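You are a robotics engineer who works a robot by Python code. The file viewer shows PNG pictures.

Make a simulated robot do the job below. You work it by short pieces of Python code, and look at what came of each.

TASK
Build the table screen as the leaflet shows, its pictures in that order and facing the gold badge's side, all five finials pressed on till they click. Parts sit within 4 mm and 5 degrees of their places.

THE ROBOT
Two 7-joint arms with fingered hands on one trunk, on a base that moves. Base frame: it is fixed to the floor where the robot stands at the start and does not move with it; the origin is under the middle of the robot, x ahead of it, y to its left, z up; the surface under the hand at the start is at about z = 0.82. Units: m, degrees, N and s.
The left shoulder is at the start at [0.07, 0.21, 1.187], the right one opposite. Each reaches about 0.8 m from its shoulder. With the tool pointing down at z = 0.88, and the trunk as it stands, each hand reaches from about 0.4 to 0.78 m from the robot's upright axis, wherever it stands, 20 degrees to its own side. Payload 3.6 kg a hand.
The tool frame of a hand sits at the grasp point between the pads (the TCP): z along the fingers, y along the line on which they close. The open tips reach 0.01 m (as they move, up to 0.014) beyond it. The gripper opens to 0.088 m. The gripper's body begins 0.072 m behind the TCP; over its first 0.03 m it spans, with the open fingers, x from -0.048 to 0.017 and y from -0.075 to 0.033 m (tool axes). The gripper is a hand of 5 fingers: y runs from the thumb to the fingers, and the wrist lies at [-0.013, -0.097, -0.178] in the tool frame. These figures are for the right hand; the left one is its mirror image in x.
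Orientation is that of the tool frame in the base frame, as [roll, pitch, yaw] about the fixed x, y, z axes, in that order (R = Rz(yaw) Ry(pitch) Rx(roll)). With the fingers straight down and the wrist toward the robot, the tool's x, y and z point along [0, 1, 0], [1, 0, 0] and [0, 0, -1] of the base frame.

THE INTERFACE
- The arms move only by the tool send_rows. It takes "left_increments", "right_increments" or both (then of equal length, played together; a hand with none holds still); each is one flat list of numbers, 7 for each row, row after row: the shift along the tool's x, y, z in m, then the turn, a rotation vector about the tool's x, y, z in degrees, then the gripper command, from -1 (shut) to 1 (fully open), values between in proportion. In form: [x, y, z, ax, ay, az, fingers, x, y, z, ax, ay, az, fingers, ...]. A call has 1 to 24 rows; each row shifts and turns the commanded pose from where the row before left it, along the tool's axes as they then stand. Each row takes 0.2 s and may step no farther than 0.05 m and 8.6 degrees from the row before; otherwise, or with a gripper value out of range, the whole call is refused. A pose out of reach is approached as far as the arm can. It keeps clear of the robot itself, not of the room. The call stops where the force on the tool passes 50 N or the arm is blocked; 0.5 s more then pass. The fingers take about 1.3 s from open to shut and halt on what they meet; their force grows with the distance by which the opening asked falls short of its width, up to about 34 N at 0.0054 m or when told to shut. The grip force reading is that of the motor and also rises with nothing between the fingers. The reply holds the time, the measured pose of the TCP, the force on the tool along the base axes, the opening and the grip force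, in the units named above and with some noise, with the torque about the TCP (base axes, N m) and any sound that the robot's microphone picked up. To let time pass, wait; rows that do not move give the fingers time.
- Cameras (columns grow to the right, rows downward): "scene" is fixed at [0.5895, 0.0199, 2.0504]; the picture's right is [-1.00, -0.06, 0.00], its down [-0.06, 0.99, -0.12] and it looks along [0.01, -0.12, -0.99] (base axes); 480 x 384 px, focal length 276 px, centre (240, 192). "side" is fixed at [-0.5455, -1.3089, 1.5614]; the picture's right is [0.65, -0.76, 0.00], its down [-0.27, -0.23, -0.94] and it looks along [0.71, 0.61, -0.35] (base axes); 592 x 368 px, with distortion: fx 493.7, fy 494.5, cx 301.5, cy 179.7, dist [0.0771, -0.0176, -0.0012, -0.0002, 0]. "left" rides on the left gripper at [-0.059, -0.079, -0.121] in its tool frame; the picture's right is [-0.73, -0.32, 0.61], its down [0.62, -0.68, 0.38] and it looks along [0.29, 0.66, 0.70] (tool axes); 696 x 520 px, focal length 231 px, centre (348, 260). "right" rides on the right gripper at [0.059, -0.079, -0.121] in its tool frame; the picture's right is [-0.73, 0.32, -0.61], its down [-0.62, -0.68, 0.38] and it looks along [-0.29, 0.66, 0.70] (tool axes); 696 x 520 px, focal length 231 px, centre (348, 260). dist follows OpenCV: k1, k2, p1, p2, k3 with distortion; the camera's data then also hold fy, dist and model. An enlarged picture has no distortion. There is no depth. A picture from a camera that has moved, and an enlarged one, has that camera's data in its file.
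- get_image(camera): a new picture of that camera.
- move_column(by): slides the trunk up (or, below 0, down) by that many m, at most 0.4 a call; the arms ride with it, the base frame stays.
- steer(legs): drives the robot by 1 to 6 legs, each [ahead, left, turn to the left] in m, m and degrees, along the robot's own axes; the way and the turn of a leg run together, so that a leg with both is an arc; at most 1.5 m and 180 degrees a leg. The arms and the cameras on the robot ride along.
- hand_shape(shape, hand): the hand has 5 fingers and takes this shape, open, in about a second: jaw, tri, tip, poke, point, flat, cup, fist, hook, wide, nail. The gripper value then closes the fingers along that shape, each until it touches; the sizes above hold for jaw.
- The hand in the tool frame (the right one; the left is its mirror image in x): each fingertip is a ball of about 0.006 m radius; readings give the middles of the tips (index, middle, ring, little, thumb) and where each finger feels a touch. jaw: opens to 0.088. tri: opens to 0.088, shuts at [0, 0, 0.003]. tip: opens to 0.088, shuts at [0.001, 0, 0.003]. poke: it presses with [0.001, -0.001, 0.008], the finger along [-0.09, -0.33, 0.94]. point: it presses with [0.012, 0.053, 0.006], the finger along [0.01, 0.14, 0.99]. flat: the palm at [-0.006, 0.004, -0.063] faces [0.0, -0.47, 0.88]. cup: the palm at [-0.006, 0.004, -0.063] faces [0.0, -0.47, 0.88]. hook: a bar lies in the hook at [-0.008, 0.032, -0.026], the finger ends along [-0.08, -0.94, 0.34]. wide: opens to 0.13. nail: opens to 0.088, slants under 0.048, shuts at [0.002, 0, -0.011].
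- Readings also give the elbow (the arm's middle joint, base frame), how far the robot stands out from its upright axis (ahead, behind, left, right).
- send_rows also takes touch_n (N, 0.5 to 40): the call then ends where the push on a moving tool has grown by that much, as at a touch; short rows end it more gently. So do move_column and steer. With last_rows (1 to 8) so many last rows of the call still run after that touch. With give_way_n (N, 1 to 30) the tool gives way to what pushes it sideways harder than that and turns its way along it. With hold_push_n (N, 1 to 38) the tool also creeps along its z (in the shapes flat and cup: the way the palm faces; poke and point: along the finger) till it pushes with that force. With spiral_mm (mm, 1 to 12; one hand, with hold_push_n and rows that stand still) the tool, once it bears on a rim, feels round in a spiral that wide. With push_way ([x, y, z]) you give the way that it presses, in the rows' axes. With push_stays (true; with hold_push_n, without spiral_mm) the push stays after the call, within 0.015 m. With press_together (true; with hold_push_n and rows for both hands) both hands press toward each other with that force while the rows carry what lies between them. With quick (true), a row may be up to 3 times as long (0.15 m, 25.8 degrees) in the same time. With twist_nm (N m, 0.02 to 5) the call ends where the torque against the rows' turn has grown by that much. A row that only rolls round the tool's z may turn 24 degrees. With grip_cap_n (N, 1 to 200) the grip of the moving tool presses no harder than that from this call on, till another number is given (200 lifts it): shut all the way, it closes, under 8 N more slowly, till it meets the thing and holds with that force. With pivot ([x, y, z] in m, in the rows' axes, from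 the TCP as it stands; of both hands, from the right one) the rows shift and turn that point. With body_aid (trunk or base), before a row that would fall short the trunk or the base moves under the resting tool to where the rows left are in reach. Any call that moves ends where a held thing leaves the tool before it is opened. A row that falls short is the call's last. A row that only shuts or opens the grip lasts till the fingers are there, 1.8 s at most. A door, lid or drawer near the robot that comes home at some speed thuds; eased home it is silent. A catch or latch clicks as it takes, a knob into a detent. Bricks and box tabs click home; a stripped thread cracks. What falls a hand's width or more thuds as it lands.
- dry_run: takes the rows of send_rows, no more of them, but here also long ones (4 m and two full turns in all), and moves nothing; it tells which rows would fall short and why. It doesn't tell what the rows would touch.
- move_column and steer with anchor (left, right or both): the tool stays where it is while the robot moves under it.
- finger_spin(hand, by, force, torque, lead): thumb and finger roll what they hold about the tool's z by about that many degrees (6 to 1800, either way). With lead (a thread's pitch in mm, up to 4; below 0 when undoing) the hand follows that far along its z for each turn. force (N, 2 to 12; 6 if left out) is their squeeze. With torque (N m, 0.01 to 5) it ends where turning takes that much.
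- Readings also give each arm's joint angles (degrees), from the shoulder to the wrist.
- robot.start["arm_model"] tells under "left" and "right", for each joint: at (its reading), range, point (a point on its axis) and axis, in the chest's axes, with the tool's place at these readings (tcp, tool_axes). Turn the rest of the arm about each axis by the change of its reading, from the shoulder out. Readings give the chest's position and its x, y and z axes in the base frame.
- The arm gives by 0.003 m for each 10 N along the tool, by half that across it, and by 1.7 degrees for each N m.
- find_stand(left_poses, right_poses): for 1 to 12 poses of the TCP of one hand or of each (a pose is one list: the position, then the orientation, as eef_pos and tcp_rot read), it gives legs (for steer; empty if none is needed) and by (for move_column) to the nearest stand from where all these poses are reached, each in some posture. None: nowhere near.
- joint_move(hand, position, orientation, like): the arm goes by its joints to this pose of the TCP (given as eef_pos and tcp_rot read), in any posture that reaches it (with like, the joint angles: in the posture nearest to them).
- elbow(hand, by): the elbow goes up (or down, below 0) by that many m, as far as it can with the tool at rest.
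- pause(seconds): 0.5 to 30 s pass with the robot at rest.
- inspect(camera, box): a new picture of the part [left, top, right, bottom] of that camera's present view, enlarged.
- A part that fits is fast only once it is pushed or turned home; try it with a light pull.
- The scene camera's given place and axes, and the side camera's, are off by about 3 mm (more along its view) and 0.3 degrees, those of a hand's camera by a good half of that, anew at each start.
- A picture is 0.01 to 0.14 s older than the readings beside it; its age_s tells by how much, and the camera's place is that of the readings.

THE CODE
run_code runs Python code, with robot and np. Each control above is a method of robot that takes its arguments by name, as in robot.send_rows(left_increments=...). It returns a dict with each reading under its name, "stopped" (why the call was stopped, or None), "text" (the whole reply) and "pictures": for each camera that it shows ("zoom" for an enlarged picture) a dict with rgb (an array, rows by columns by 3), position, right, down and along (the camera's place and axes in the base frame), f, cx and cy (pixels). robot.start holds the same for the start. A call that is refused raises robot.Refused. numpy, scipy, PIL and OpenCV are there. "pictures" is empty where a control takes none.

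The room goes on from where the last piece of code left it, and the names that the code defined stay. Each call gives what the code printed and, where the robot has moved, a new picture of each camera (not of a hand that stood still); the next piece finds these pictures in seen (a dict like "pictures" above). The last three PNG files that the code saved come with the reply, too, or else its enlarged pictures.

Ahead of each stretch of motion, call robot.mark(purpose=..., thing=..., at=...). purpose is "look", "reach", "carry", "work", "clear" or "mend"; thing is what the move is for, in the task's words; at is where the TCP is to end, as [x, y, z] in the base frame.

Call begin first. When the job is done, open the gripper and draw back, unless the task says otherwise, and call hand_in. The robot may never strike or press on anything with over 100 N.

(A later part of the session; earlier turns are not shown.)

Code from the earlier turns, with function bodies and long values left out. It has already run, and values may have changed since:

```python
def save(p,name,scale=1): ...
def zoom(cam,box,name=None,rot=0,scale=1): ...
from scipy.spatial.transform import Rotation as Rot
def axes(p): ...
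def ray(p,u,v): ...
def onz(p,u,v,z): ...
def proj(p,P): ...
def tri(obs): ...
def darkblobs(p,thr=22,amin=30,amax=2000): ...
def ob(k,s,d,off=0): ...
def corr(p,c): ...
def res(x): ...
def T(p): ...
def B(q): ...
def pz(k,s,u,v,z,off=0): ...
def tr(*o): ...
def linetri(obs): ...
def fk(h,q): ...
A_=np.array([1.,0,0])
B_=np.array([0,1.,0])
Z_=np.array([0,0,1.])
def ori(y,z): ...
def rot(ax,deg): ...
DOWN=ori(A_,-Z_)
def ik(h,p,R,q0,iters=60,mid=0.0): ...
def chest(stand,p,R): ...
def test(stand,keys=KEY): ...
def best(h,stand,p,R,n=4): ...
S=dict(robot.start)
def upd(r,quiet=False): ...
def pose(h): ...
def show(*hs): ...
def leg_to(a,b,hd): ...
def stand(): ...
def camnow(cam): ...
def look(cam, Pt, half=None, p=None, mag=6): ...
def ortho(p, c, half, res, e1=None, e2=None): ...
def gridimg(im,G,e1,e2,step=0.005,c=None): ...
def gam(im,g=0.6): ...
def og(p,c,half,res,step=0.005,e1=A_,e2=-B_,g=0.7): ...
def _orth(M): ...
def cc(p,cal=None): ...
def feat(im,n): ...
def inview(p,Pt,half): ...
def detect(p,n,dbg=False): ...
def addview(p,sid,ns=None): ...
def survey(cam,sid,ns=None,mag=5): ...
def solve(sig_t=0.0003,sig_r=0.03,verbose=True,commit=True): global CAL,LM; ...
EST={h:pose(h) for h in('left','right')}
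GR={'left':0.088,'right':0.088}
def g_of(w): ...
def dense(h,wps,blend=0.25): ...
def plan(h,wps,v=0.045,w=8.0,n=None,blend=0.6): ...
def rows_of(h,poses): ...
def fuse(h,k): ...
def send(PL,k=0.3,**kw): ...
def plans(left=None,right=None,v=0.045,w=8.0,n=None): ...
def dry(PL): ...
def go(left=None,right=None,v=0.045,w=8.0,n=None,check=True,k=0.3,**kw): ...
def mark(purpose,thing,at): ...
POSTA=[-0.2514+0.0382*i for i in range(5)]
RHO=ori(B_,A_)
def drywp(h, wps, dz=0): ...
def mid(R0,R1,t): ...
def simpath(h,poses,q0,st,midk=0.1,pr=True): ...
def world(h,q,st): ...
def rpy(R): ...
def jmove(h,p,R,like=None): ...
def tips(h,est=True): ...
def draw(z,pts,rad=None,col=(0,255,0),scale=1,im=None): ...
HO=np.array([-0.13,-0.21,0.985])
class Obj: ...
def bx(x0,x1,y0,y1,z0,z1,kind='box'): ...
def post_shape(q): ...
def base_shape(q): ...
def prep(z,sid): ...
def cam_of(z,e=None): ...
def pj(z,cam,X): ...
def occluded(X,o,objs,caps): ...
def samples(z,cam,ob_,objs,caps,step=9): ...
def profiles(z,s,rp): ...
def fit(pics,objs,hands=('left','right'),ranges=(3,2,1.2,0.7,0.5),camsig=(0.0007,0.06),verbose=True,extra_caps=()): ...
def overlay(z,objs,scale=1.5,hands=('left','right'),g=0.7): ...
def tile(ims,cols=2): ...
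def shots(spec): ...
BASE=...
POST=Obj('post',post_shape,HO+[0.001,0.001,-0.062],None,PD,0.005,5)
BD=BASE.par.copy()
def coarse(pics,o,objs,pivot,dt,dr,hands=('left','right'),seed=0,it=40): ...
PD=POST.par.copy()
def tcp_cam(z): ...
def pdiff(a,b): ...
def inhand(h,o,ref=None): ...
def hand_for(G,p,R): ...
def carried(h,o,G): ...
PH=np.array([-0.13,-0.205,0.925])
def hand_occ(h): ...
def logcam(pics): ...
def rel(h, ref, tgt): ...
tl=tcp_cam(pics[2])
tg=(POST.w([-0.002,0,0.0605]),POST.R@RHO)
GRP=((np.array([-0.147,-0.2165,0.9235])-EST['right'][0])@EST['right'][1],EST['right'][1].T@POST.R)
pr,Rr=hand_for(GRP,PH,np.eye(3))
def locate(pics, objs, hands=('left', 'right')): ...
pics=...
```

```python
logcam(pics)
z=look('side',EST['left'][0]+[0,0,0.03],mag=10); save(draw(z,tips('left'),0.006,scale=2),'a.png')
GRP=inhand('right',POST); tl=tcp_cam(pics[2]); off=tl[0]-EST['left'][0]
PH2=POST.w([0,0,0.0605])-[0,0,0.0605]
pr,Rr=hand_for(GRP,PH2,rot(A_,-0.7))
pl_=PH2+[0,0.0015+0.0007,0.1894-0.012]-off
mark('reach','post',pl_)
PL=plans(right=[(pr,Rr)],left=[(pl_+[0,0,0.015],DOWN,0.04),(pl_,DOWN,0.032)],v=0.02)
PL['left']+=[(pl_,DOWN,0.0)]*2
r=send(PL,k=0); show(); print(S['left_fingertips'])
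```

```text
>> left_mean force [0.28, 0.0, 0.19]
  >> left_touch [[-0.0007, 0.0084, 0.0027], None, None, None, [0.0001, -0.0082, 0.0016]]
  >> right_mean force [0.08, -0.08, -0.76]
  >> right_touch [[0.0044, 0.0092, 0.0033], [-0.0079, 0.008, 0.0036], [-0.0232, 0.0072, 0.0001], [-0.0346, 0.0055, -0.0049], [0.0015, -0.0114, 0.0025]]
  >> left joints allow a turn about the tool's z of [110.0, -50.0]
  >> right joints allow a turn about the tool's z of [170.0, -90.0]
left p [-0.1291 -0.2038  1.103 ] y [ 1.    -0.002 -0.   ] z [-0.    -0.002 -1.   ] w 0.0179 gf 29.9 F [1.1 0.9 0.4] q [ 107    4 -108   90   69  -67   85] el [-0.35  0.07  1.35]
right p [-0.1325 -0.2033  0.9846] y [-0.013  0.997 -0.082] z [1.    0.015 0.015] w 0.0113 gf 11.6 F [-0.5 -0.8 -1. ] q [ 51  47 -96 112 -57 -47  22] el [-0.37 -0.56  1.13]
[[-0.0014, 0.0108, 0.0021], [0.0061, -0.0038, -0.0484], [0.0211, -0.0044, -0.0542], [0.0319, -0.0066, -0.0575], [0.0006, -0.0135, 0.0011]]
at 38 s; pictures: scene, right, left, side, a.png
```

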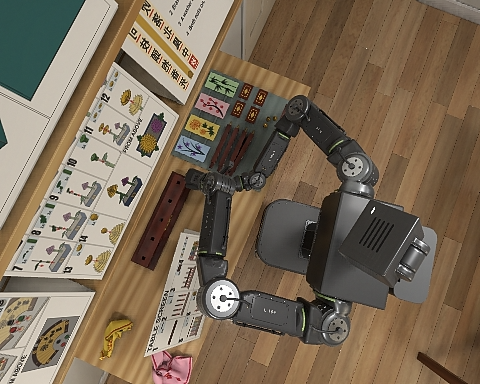

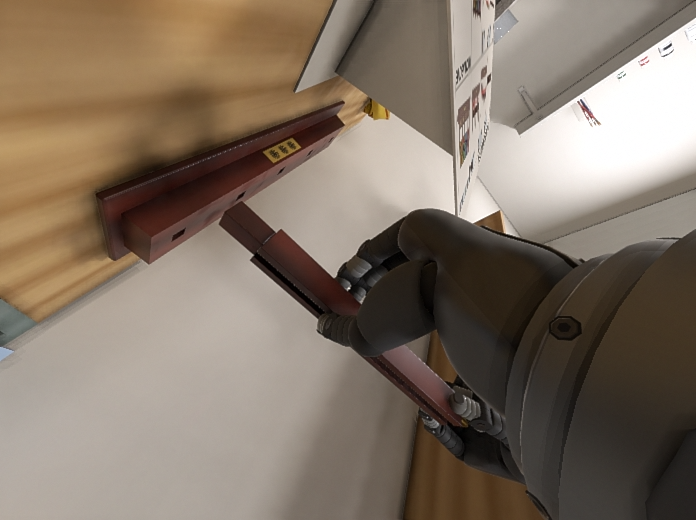

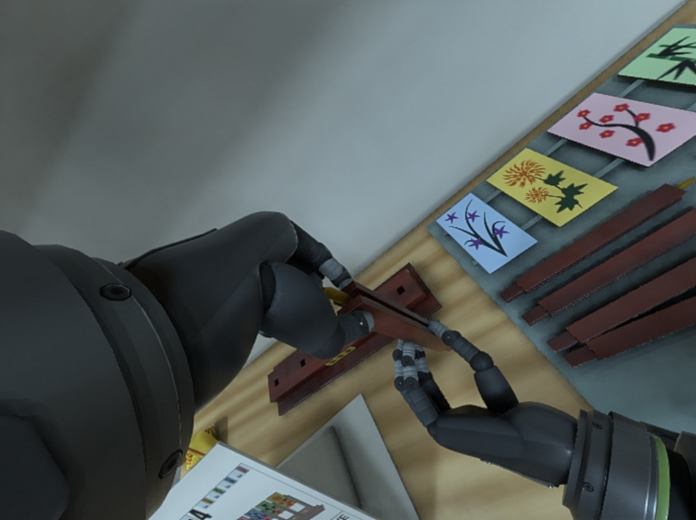

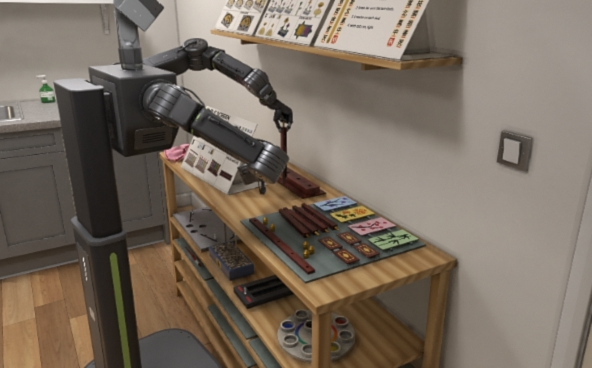

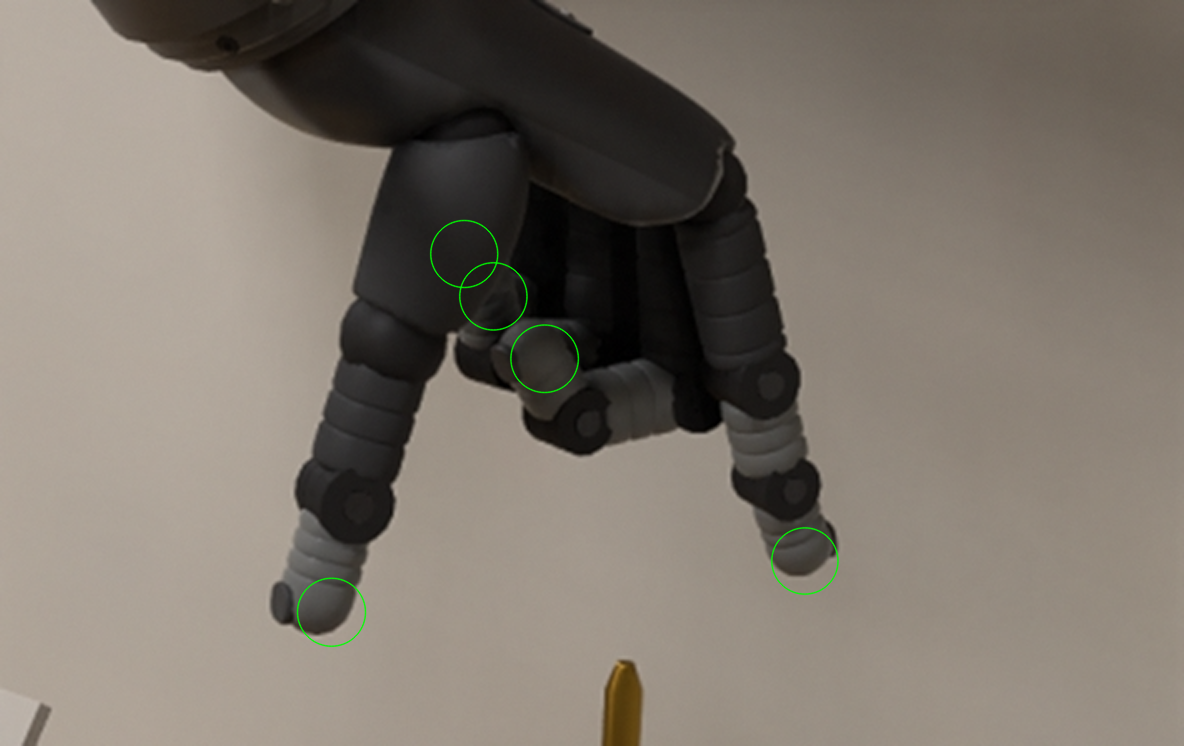

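```python
HOLE=[BASE.w([0,(i-2)*BD[7],0]) for i in range(5)]; RB=BASE.R.copy()
POST.p=PH2.copy(); POST.R=np.eye(3); GL=inhand('left',POST)
OBS_R=(np.array([-0.172,-0.205,0.985]),RHO)
mark('clear','post',OBS_R[0])
PL={'right':[(EST['right'][0],EST['right'][1],0.042)]+plan('right',[(OBS_R[0],RHO,0.042)],v=0.03)}
PL['right']=[(p,R,0.042) for p,R,w in PL['right']]
r=send(PL)
tgt=HOLE[4]+[0,0,0.026+0.014]
pl,Rl=hand_for(GL,tgt,RB); GR['left']=0.0
mark('carry','post',pl)
r=go(left=[([-0.04,-0.1,EST['left'][0][2]],DOWN),([pl[0]-0.005,pl[1]-0.04,pl[2]+0.012],DOWN),(pl,Rl)]); show(); print(S['left_fingertips'])
carried('left',POST,GL)
def post_shots(i):
    c=HOLE[i]+[0,0,0.012]
    return shots([('left',c,6),('left',c+[0,0,0.06],2.5),('right',c,6),('right',c+[0,-0.06,0.08],2.2),('side',c+[0,0,0.02],6)])
pics=post_shots(4)
locate(pics,[BASE,POST])
print(coarse(pics,POST,[BASE,POST],EST['left'][0],0.003,[4,4,8]))
M=fit(pics,[BASE,POST],ranges=(2,1.2,0.7,0.5))
def tenon(i): return ((POST.w([0,0,-PD[6]])-HOLE[i])@RB*1000).round(2),np.degrees(Rot.from_matrix(RB.T@POST.R).as_rotvec()).round(2)
print('tenon',tenon(4))
save(tile([overlay(z,[BASE,POST],1.2) for z in pics[:4]]),'b.png')
```

```text
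>> left_touch [[-0.0009, 0.0089, 0.0024], None, None, None, [0.0004, -0.0092, -0.0001]]
  >> right joints allow a turn about the tool's z of [160.0, -70.0]
  >> left_touch [[-0.0009, 0.0089, 0.0019], None, None, None, [-0.0002, -0.009, 0.0009]]
  >> left joints allow a turn about the tool's z of [30.0, -70.0]
left p [-0.0014  0.1788  1.072 ] y [ 1.    -0.002 -0.   ] z [-0.    -0.003 -1.   ] w 0.017 gf 34.4 F [-0.6  0.7 -0.2] q [  94   33 -103   53   91  -47   13] el [-0.39  0.22  1.28]
right p [-0.1727 -0.2035  0.9853] y [-0.002  1.    -0.005] z [1.    0.002 0.002] w 0.0397 gf 0.0 F [0. 0. 0.] q [ 47  48 -98 117 -61 -54  24] el [-0.38 -0.57  1.11]
[[-0.0005, 0.0118, 0.002], [0.0076, -0.0011, -0.0491], [0.0211, -0.0045, -0.0554], [0.031, -0.0047, -0.0594], [-0.0004, -0.0124, 0.0011]]
(array([ 0.0014,  0.0029, -0.0019,  0.4685,  1.1543, -2.1829]), np.float64(-2625.0))
post p [ -3.99 180.81 894.77] rot [ 0.37  1.18 -2.3 ] sd [0.08 0.09 0.1 ] [0.06 0.05 0.22] 
  n 1729 rms 0.273 {'left_6': [-0.1, 0.5, -0.1], 'right_6': [2.1, 1.1, 1.6], 'side': [-0.0, -0.1, 0.0]}
tenon (array([-2.73,  5.14, 12.25]), array([ 0.38,  1.16, -2.37]))
at 43 s; pictures: scene, right, left, side, b.png
```

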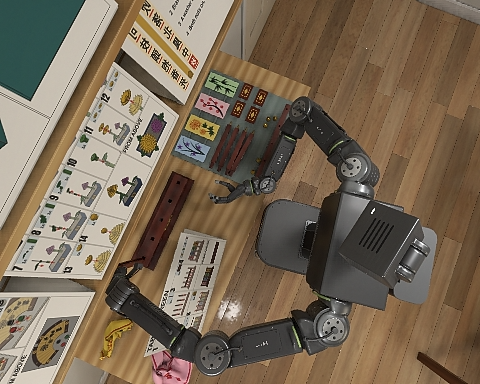

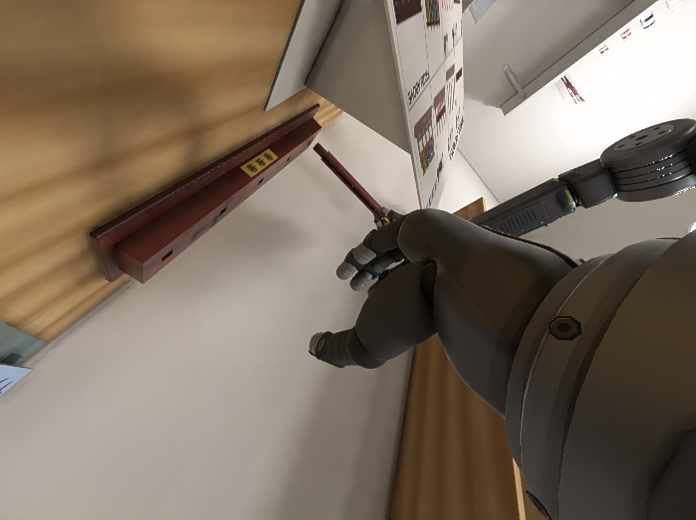

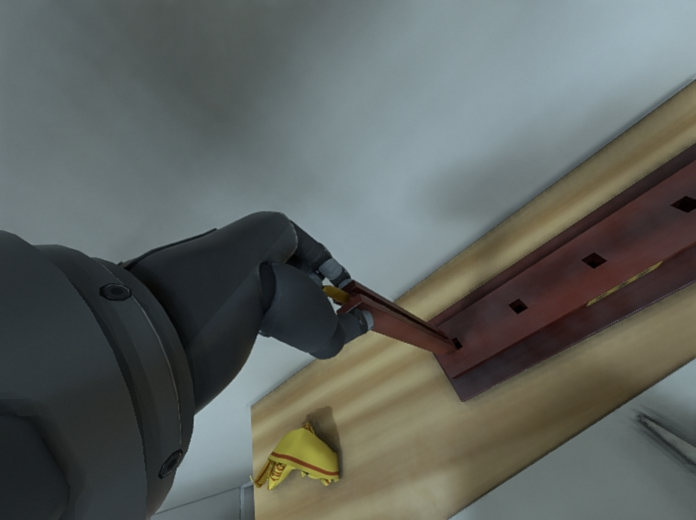

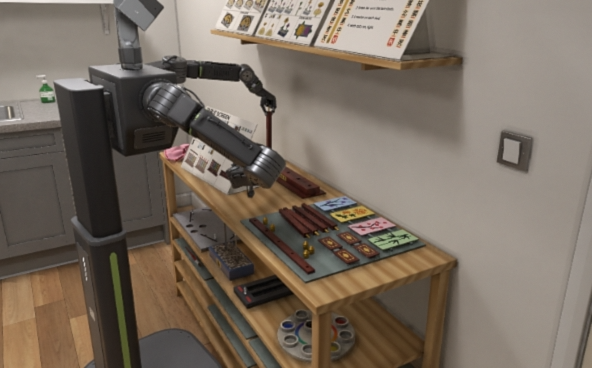

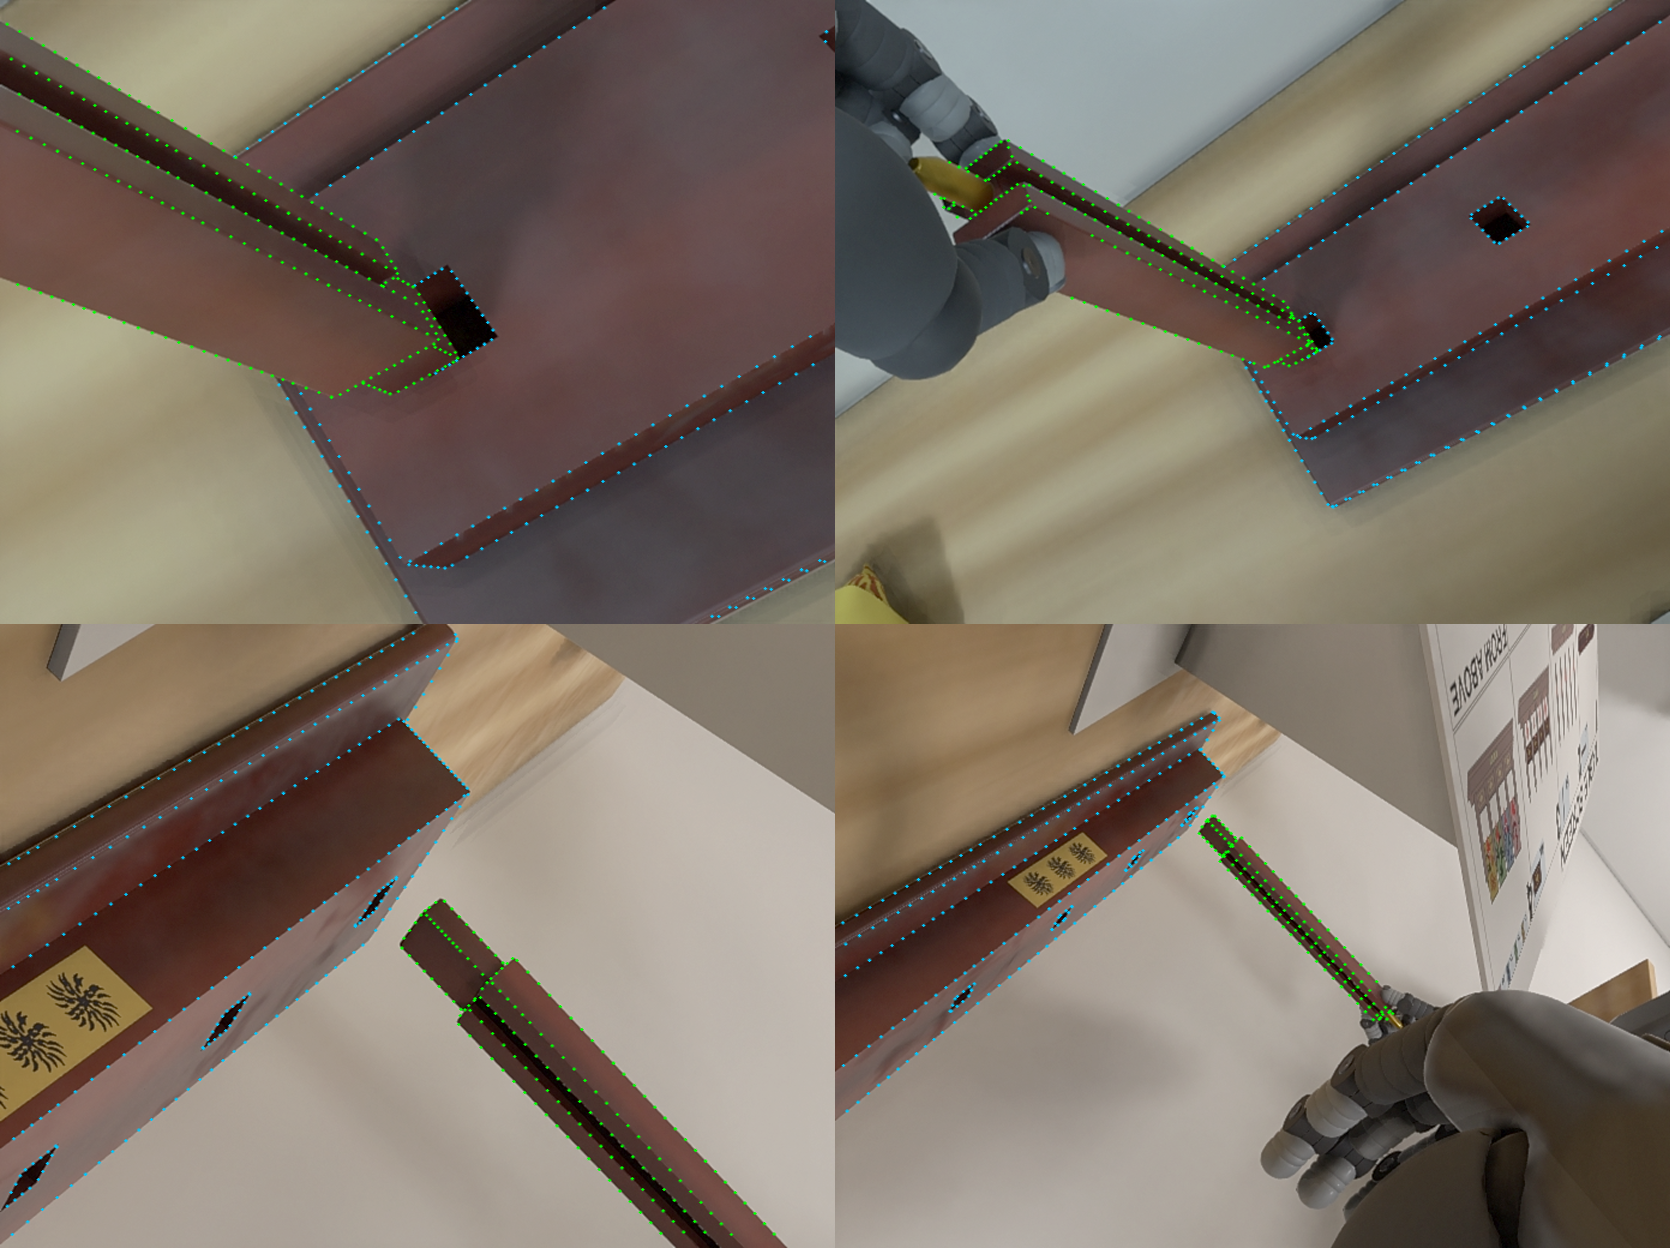

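```python
logcam(pics)
def moveobj(h,o,p,R,n=2,v=0.01,**kw):
    G=inhand(h,o); ph,Rh=hand_for(G,p,R); r=go(**{h:[(ph,Rh)]},v=v,w=4,n=n,k=0,check=False,**kw); carried(h,o,G); return r
def meas_post(i,co=False,sv=True):
    global pics
    pics=post_shots(i); locate(pics,[BASE,POST]+DONE)
    if co: coarse(pics,POST,[BASE,POST]+DONE,EST['left'][0],0.003,[4,4,8])
    fit(pics,[BASE,POST]+DONE,ranges=(2,1.2,0.7,0.5)); print('tenon',tenon(i))
    if sv: save(tile([overlay(z,[BASE,POST]+DONE,1.0) for z in pics[:4]]),'b.png')
DONE=[]
mark('work','post',EST['left'][0]-[0,0,0.038])
moveobj('left',POST,HOLE[4]+[0,0,PD[6]+0.002],RB,n=3); show('left')
meas_post(4)
```

```text
>> left_touch [[-0.0004, 0.0094, 0.0019], None, None, None, [-0.0004, -0.0086, 0.0006]]
  >> left joints allow a turn about the tool's z of [30.0, -70.0]
left p [-0.0028  0.1748  1.0629] y [0.999 0.04  0.017] z [ 0.018 -0.012 -1.   ] w 0.017 gf 33.7 F [ 0.1 -0.3 -0.1] q [  94   34 -105   56   87  -44   21] el [-0.4   0.22  1.28]
post p [ -2.37 175.82 885.08] rot [0.12 0.21 0.41] sd [0.07 0.09 0.1 ] [0.06 0.05 0.22] 
  n 1739 rms 0.275 {'left_7': [0.4, -0.5, 0.3], 'right_7': [2.0, 0.9, 1.6], 'side': [-0.1, -0.0, 0.1]}
tenon (array([-0.68,  0.03,  2.56]), array([0.13, 0.18, 0.34]))
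at 45 s; pictures: scene, left, side, b.png
```

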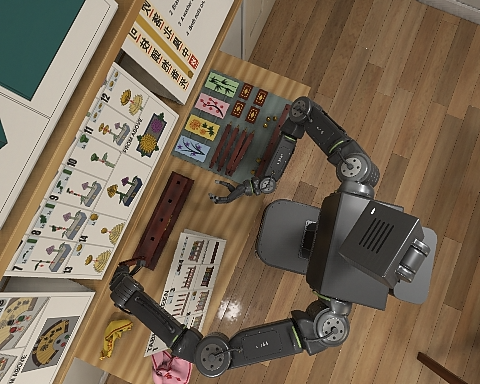

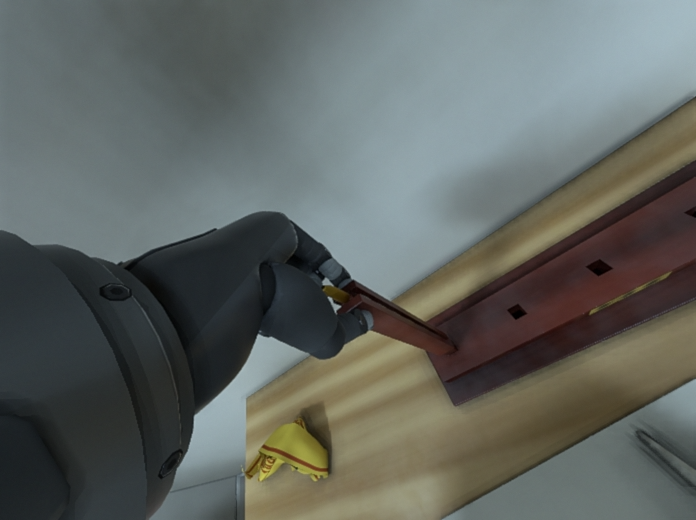

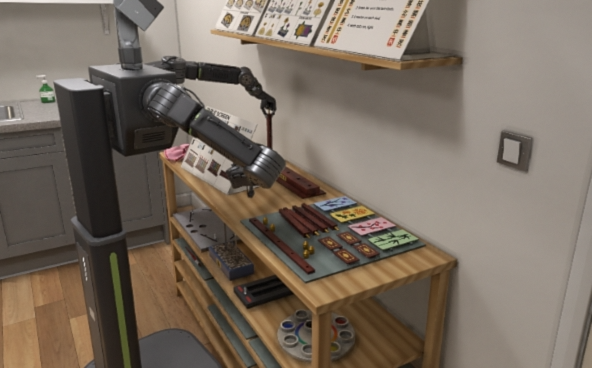

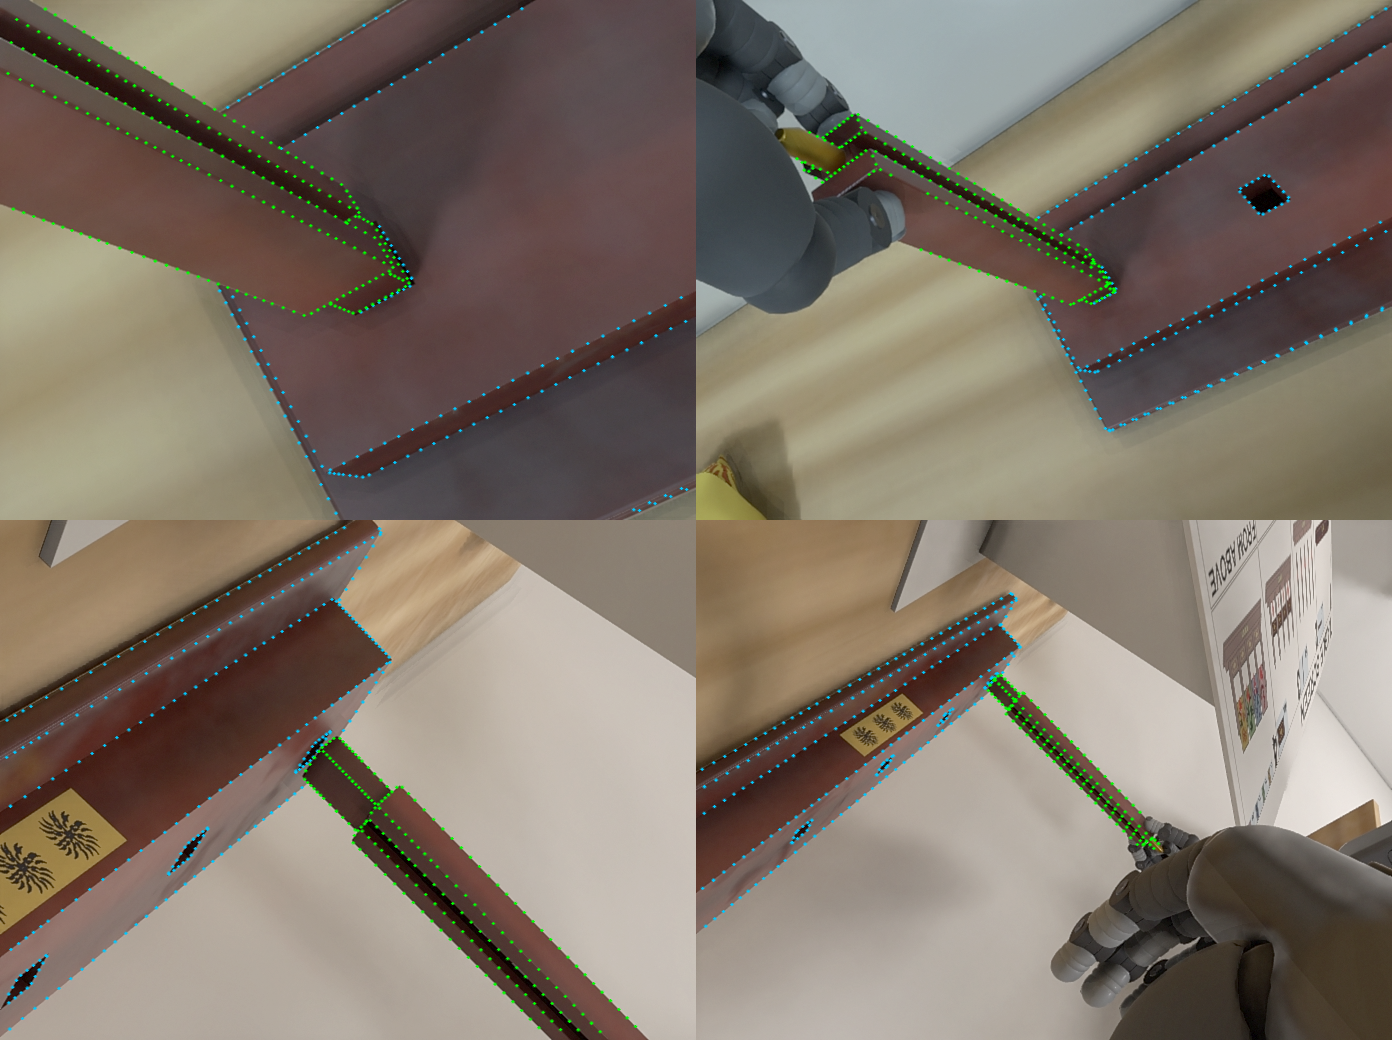

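```python
def tenon_move(i,seq,**kw):
    # seq: tenon-end offsets (mm) from the hole's middle; keeps the tilt, fixes the yaw
    G=inhand('left',POST); rv=Rot.from_matrix(RB.T@POST.R).as_rotvec(); R=Rot.from_rotvec([0,0,-rv[2]]).as_matrix()@POST.R; PL=[]
    for s in seq:
        ph,Rh=hand_for(G,HOLE[i]+RB@np.array(s)*1e-3+R@[0,0,PD[6]],R); PL.append((ph,Rh,GR['left']))
    r=send({'left':PL},k=0,**kw)
    if not r['stopped']: carried('left',POST,G)
    else: carried('left',POST,G)
    return r
r=tenon_move(4,[(0.1,0,2),(0.1,0,1.2),(0.1,0,0),(0.1,0,-1.5),(0.1,0,-3),(0.1,0,-5),(0.1,0,-7)],touch_n=5); show('left')
meas_post(4)
```

```text
>> left_touch [[-0.0012, 0.0088, 0.0026], None, None, None, [0.0002, -0.0085, 0.0015]]
  >> left joints allow a turn about the tool's z of [30.0, -70.0]
left p [-0.0019  0.1736  1.0525] y [0.999 0.035 0.017] z [ 0.018 -0.01  -1.   ] w 0.017 gf 34.0 F [-1.1  0.7  0.8] q [  92   33 -104   55   88  -44   20] el [-0.39  0.22  1.27]
post p [ -1.59 175.61 875.51] rot [ 0.4   0.31 -0.09] sd [0.08 0.09 0.13] [0.07 0.05 0.21] 
  n 1692 rms 0.261 {'left_8': [-0.9, -0.0, -0.7], 'right_8': [2.0, 1.1, 1.6], 'side': [-0.0, -0.1, 0.0]}
tenon (array([ 0.06, -0.06, -7.  ]), array([ 0.41,  0.29, -0.16]))
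at 47 s; pictures: scene, left, side, b.png
```

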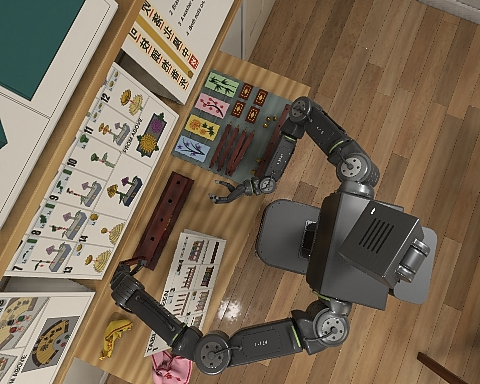

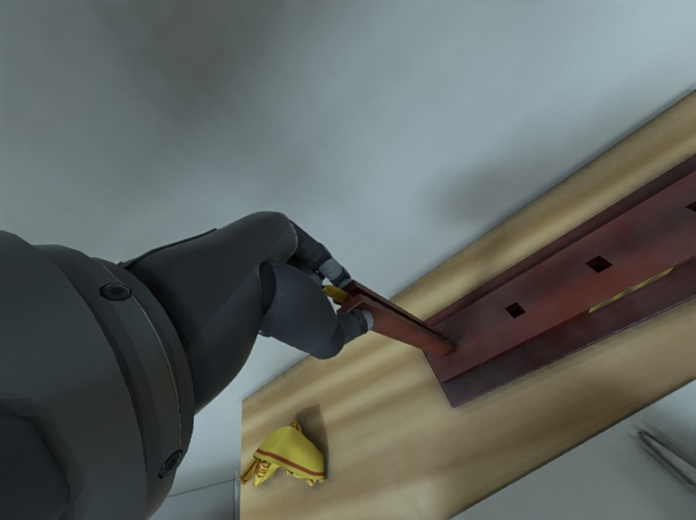

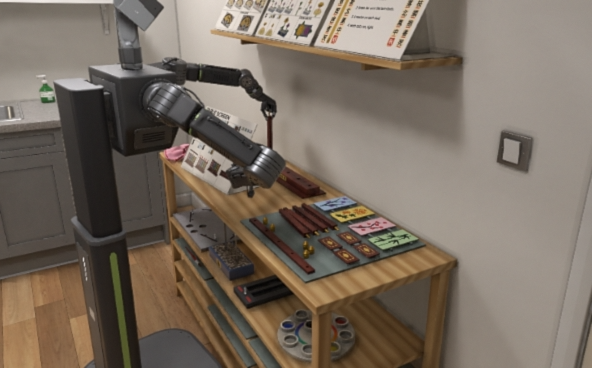

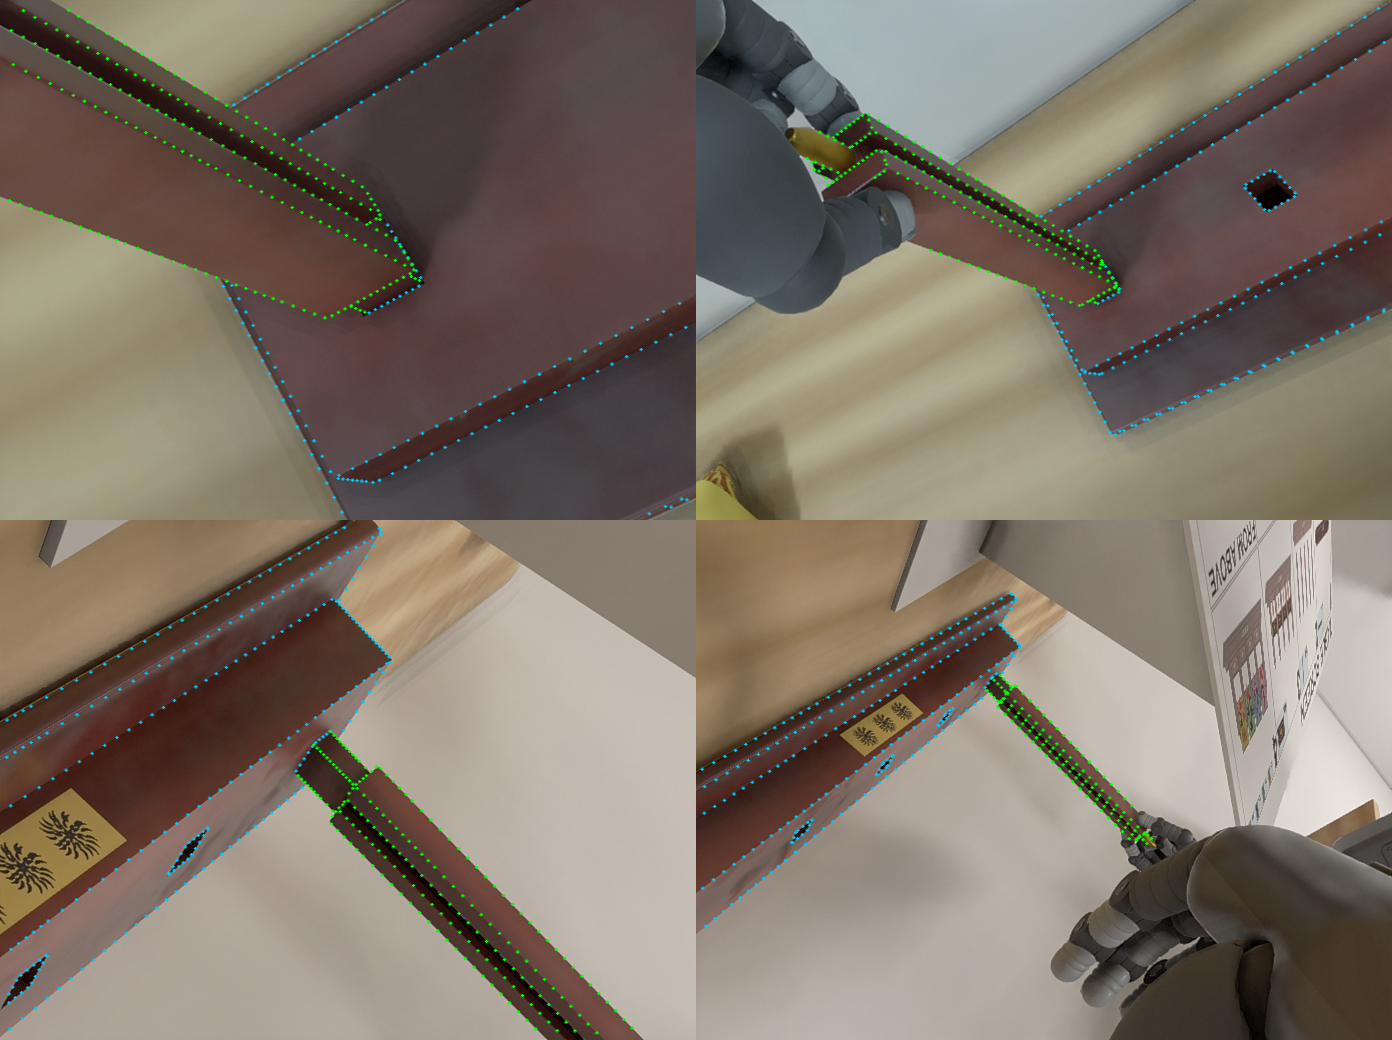

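```python
G=inhand('left',POST); PL=[]
for d in (0.015,0.011,0.007,0.003,0.001,-0.001,-0.003,-0.005):
    ph,Rh=hand_for(G,HOLE[4]+[0,0,d],RB); PL.append((ph,Rh,0.0))
r=send({'left':PL},k=0,touch_n=12); show('left'); print(S['left_fingertips'])
POST.p=HOLE[4].copy(); POST.R=RB.copy()
meas_post(4)
```

```text
>> left_touch [[-0.0008, 0.01, 0.0024], None, None, None, [-0.0003, -0.0081, 0.0006]]
  >> left joints allow a turn about the tool's z of [30.0, -70.0]
left off plan by [0.8 0.4 5.1] [-0.11 -0.3   0.31]
left p [-0.0015  0.1758  1.0339] y [0.999 0.044 0.03 ] z [ 0.03  -0.016 -0.999] w 0.0172 gf 33.8 F [ 0.3 -0.1  8.2] q [  91   33 -106   55   88  -40   21] el [-0.39  0.21  1.27]
[[-0.0005, 0.0118, 0.002], [0.0076, -0.0011, -0.0491], [0.0211, -0.0045, -0.0554], [0.031, -0.0047, -0.0594], [0.0006, -0.0109, -0.0001]]
post p [ -1.82 175.96 857.  ] rot [-0.02  0.15  0.24] sd [0.08 0.09 0.1 ] [0.07 0.06 0.22] 
  n 1615 rms 0.251 {'left_9': [-0.5, 0.5, 0.7], 'right_9': [1.8, 0.8, 1.1], 'side': [-0.0, -0.1, 0.0]}
tenon (array([ -0.09,   0.11, -25.52]), array([-0.02,  0.12,  0.17]))
at 49 s; pictures: scene, left, side, b.png
```

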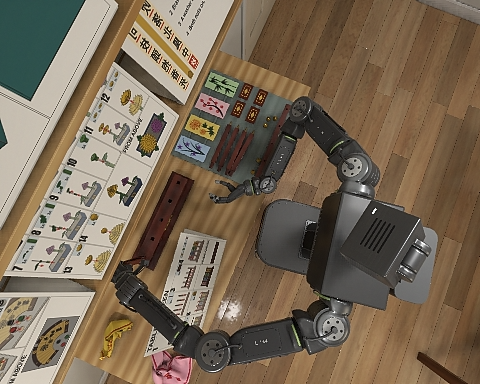

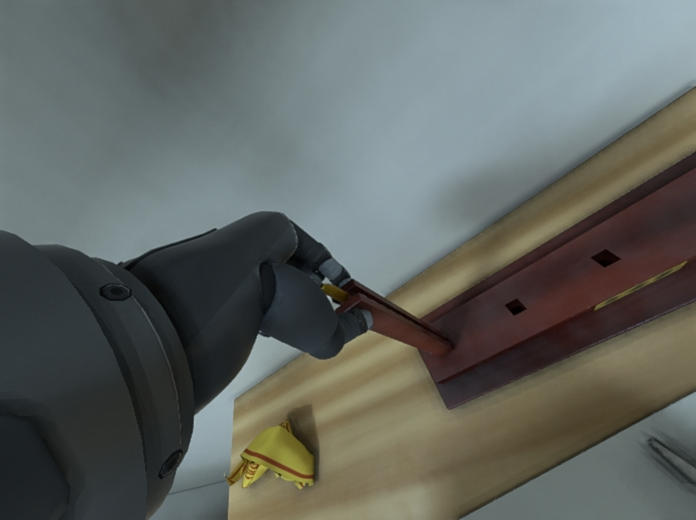

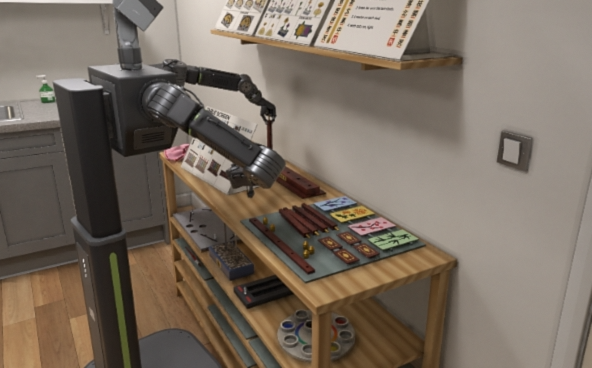

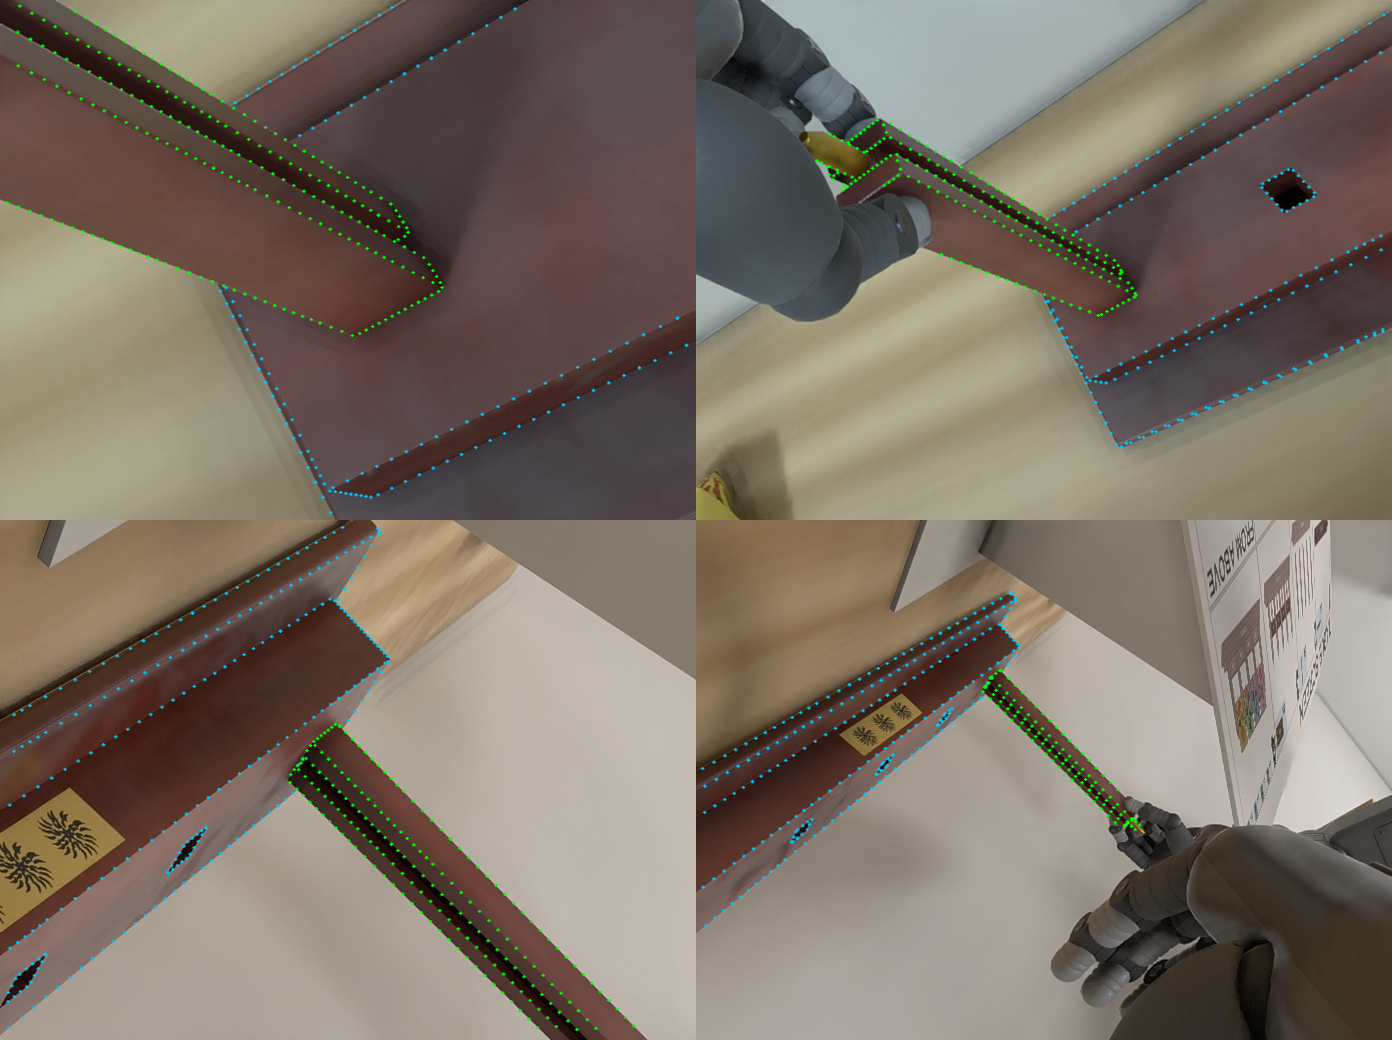

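```python
p,R=EST['left']
r=send({'left':[(p-[0,0,d],R,0.0) for d in (0.002,0.004,0.006,0.006)]},k=0); show('left'); print(r['text'][-300:])
r=send({'left':[(p+[0,0,d],R,0.0) for d in (-0.001,0.004,0.007,0.0085,0.0085,0.0085)]},k=0); show('left')
meas_post(4,sv=False); save(pics[2],'a.png')
```

```text
>> left_touch [[-0.0013, 0.0098, 0.0021], None, None, None, [-0.0005, -0.0078, 0.0002]]
  >> left joints allow a turn about the tool's z of [30.0, -70.0]
left off plan by [0.  0.6 9.4] [-0.1  -0.5   0.31]
left p [-0.0023  0.1759  1.0322] y [0.998 0.044 0.033] z [ 0.034 -0.016 -0.999] w 0.0179 gf 34.6 F [-0.2  1.1 15. ] q [  91   33 -106   54   88  -40   21] el [-0.39  0.21  1.27]
about the tool's z of: [30.0, -70.0]
trunk travel left (down, up): [-0.807, 0.133]
robot x, y, heading: [0.2249, 0.0701, -11.3]
stands out: [0.756, 0.267, 0.422, 0.487]
chest position: [0.2269, 0.0692, 1.2711]
chest axes: [[0.9821, -0.1885, -0.0004], [0.1885, 0.9821, 0.0007], [0.0002, -0.0008, 1.0]]
  >> left_mean force [-0.45, -0.42, -0.18]
  >> left_touch [[-0.0009, 0.0104, 0.0024], None, None, None, [-0.0011, -0.0079, 0.0013]]
  >> right_mean force [0.25, 0.95, -0.22]
  >> left joints allow a turn about the tool's z of [30.0, -70.0]
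left p [-0.0021  0.1753  1.0371] y [0.999 0.042 0.028] z [ 0.029 -0.015 -0.999] w 0.0179 gf 34.4 F [-0.3  0.8  0.4] q [  92   34 -106   56   87  -41   21] el [-0.39  0.22  1.27]
post p [ -1.31 176.51 857.55] rot [-0.26  0.28  1.65] sd [0.09 0.11 0.18] [0.07 0.06 0.21] 
  n 1627 rms 0.268 {'left_10': [0.0, 0.1, 0.8], 'right_10': [1.9, 1.2, 1.2], 'side': [0.1, -0.2, -0.1]}
tenon (array([  0.36,   0.55, -24.97]), array([-0.25,  0.25,  1.58]))
at 51 s; pictures: scene, left, side, a.png
```

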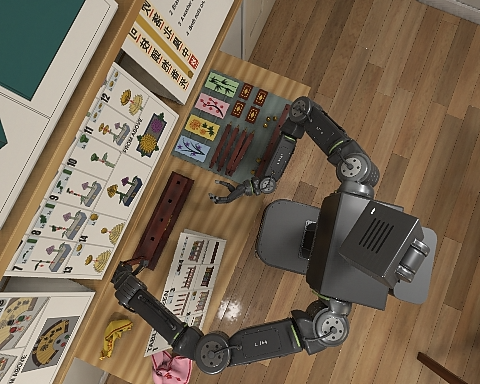

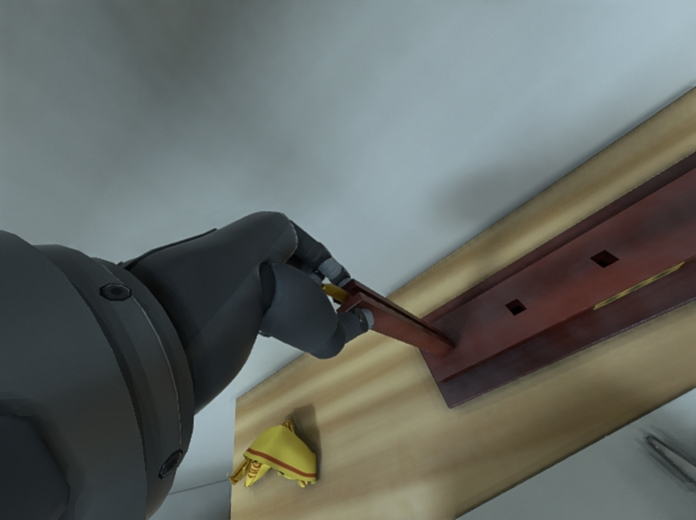

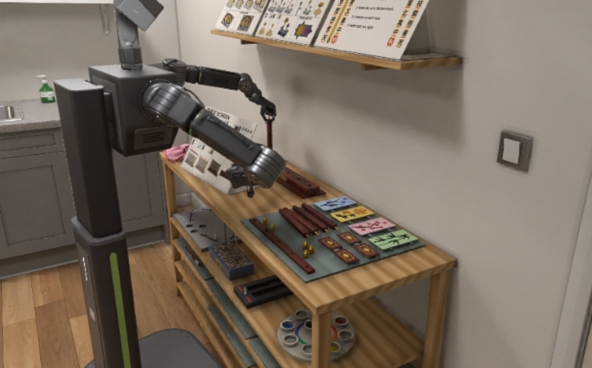

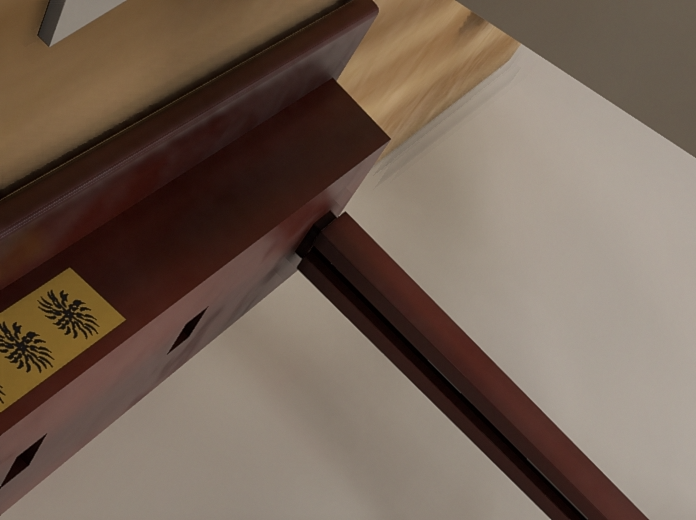

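```python
p,R=EST['left']
r=send({'left':[(p-[0,0,d],R,0.0) for d in (0.003,0.0055)]+[(p-[0,0,0.0045],R,0.05)]},k=0); show('left')
POST.p=HOLE[4].copy(); POST.R=RB.copy(); POST.st=None; DONE.append(POST); POST.name='post5'
LY=np.c_[-Z_,-A_,-B_]*[1,1,1]; LY=np.c_[-Z_,A_,-B_]; print(np.linalg.det(LY))
MATP=[Obj(f'p{i+1}',post_shape,[POSTA[i],-0.3205,0.8375],LY,PD,[0.004,0.004,0.0003],[0.2,2,4]) for i in range(1,5)]
mp=shots([('scene',[-0.15,-0.42,0.84],5),('side',[-0.15,-0.42,0.84],5)])
print(coarse(mp,MATP[0],MATP,MATP[0].w([0,0,0.1]),[0.012,0.006,0.0003],[0.1,0.1,12],hands=()))
print(coarse(mp,MATP[1],MATP,MATP[1].w([0,0,0.1]),[0.008,0.004,0.0003],[0.1,0.1,5],hands=()))
fit(mp,MATP,hands=(),verbose=False)
for o in MATP: print(o.name,o.p,o.w([0,0,0.19]))
save(tile([overlay(z,MATP,1.5,()) for z in mp]),'a.png')
```

```text
>> left joints allow a turn about the tool's z of [30.0, -70.0]
left p [-0.0029  0.1751  1.0334] y [0.999 0.042 0.028] z [ 0.029 -0.015 -0.999] w 0.0483 gf 0.0 F [-0.6 -1.1  0.7] q [  91   34 -106   55   87  -40   21] el [-0.39  0.22  1.26]
1.0
(array([ 0.0106, -0.001 ,  0.0001,  0.0515, -0.047 , -4.1847]), np.float64(-549.8))
(array([ 0.    ,  0.0008, -0.0001,  0.0253, -0.0765,  0.1077]), np.float64(-579.3))
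p2 [-0.1956 -0.3219  0.8377] [-0.2093 -0.5114  0.8375]
p3 [-0.1754 -0.3199  0.8375] [-0.1749 -0.5099  0.8375]
p4 [-0.1375 -0.3199  0.8376] [-0.1369 -0.5099  0.8376]
p5 [-0.0995 -0.3197  0.8375] [-0.0989 -0.5097  0.8374]
at 53 s; pictures: scene, left, side, a.png
```

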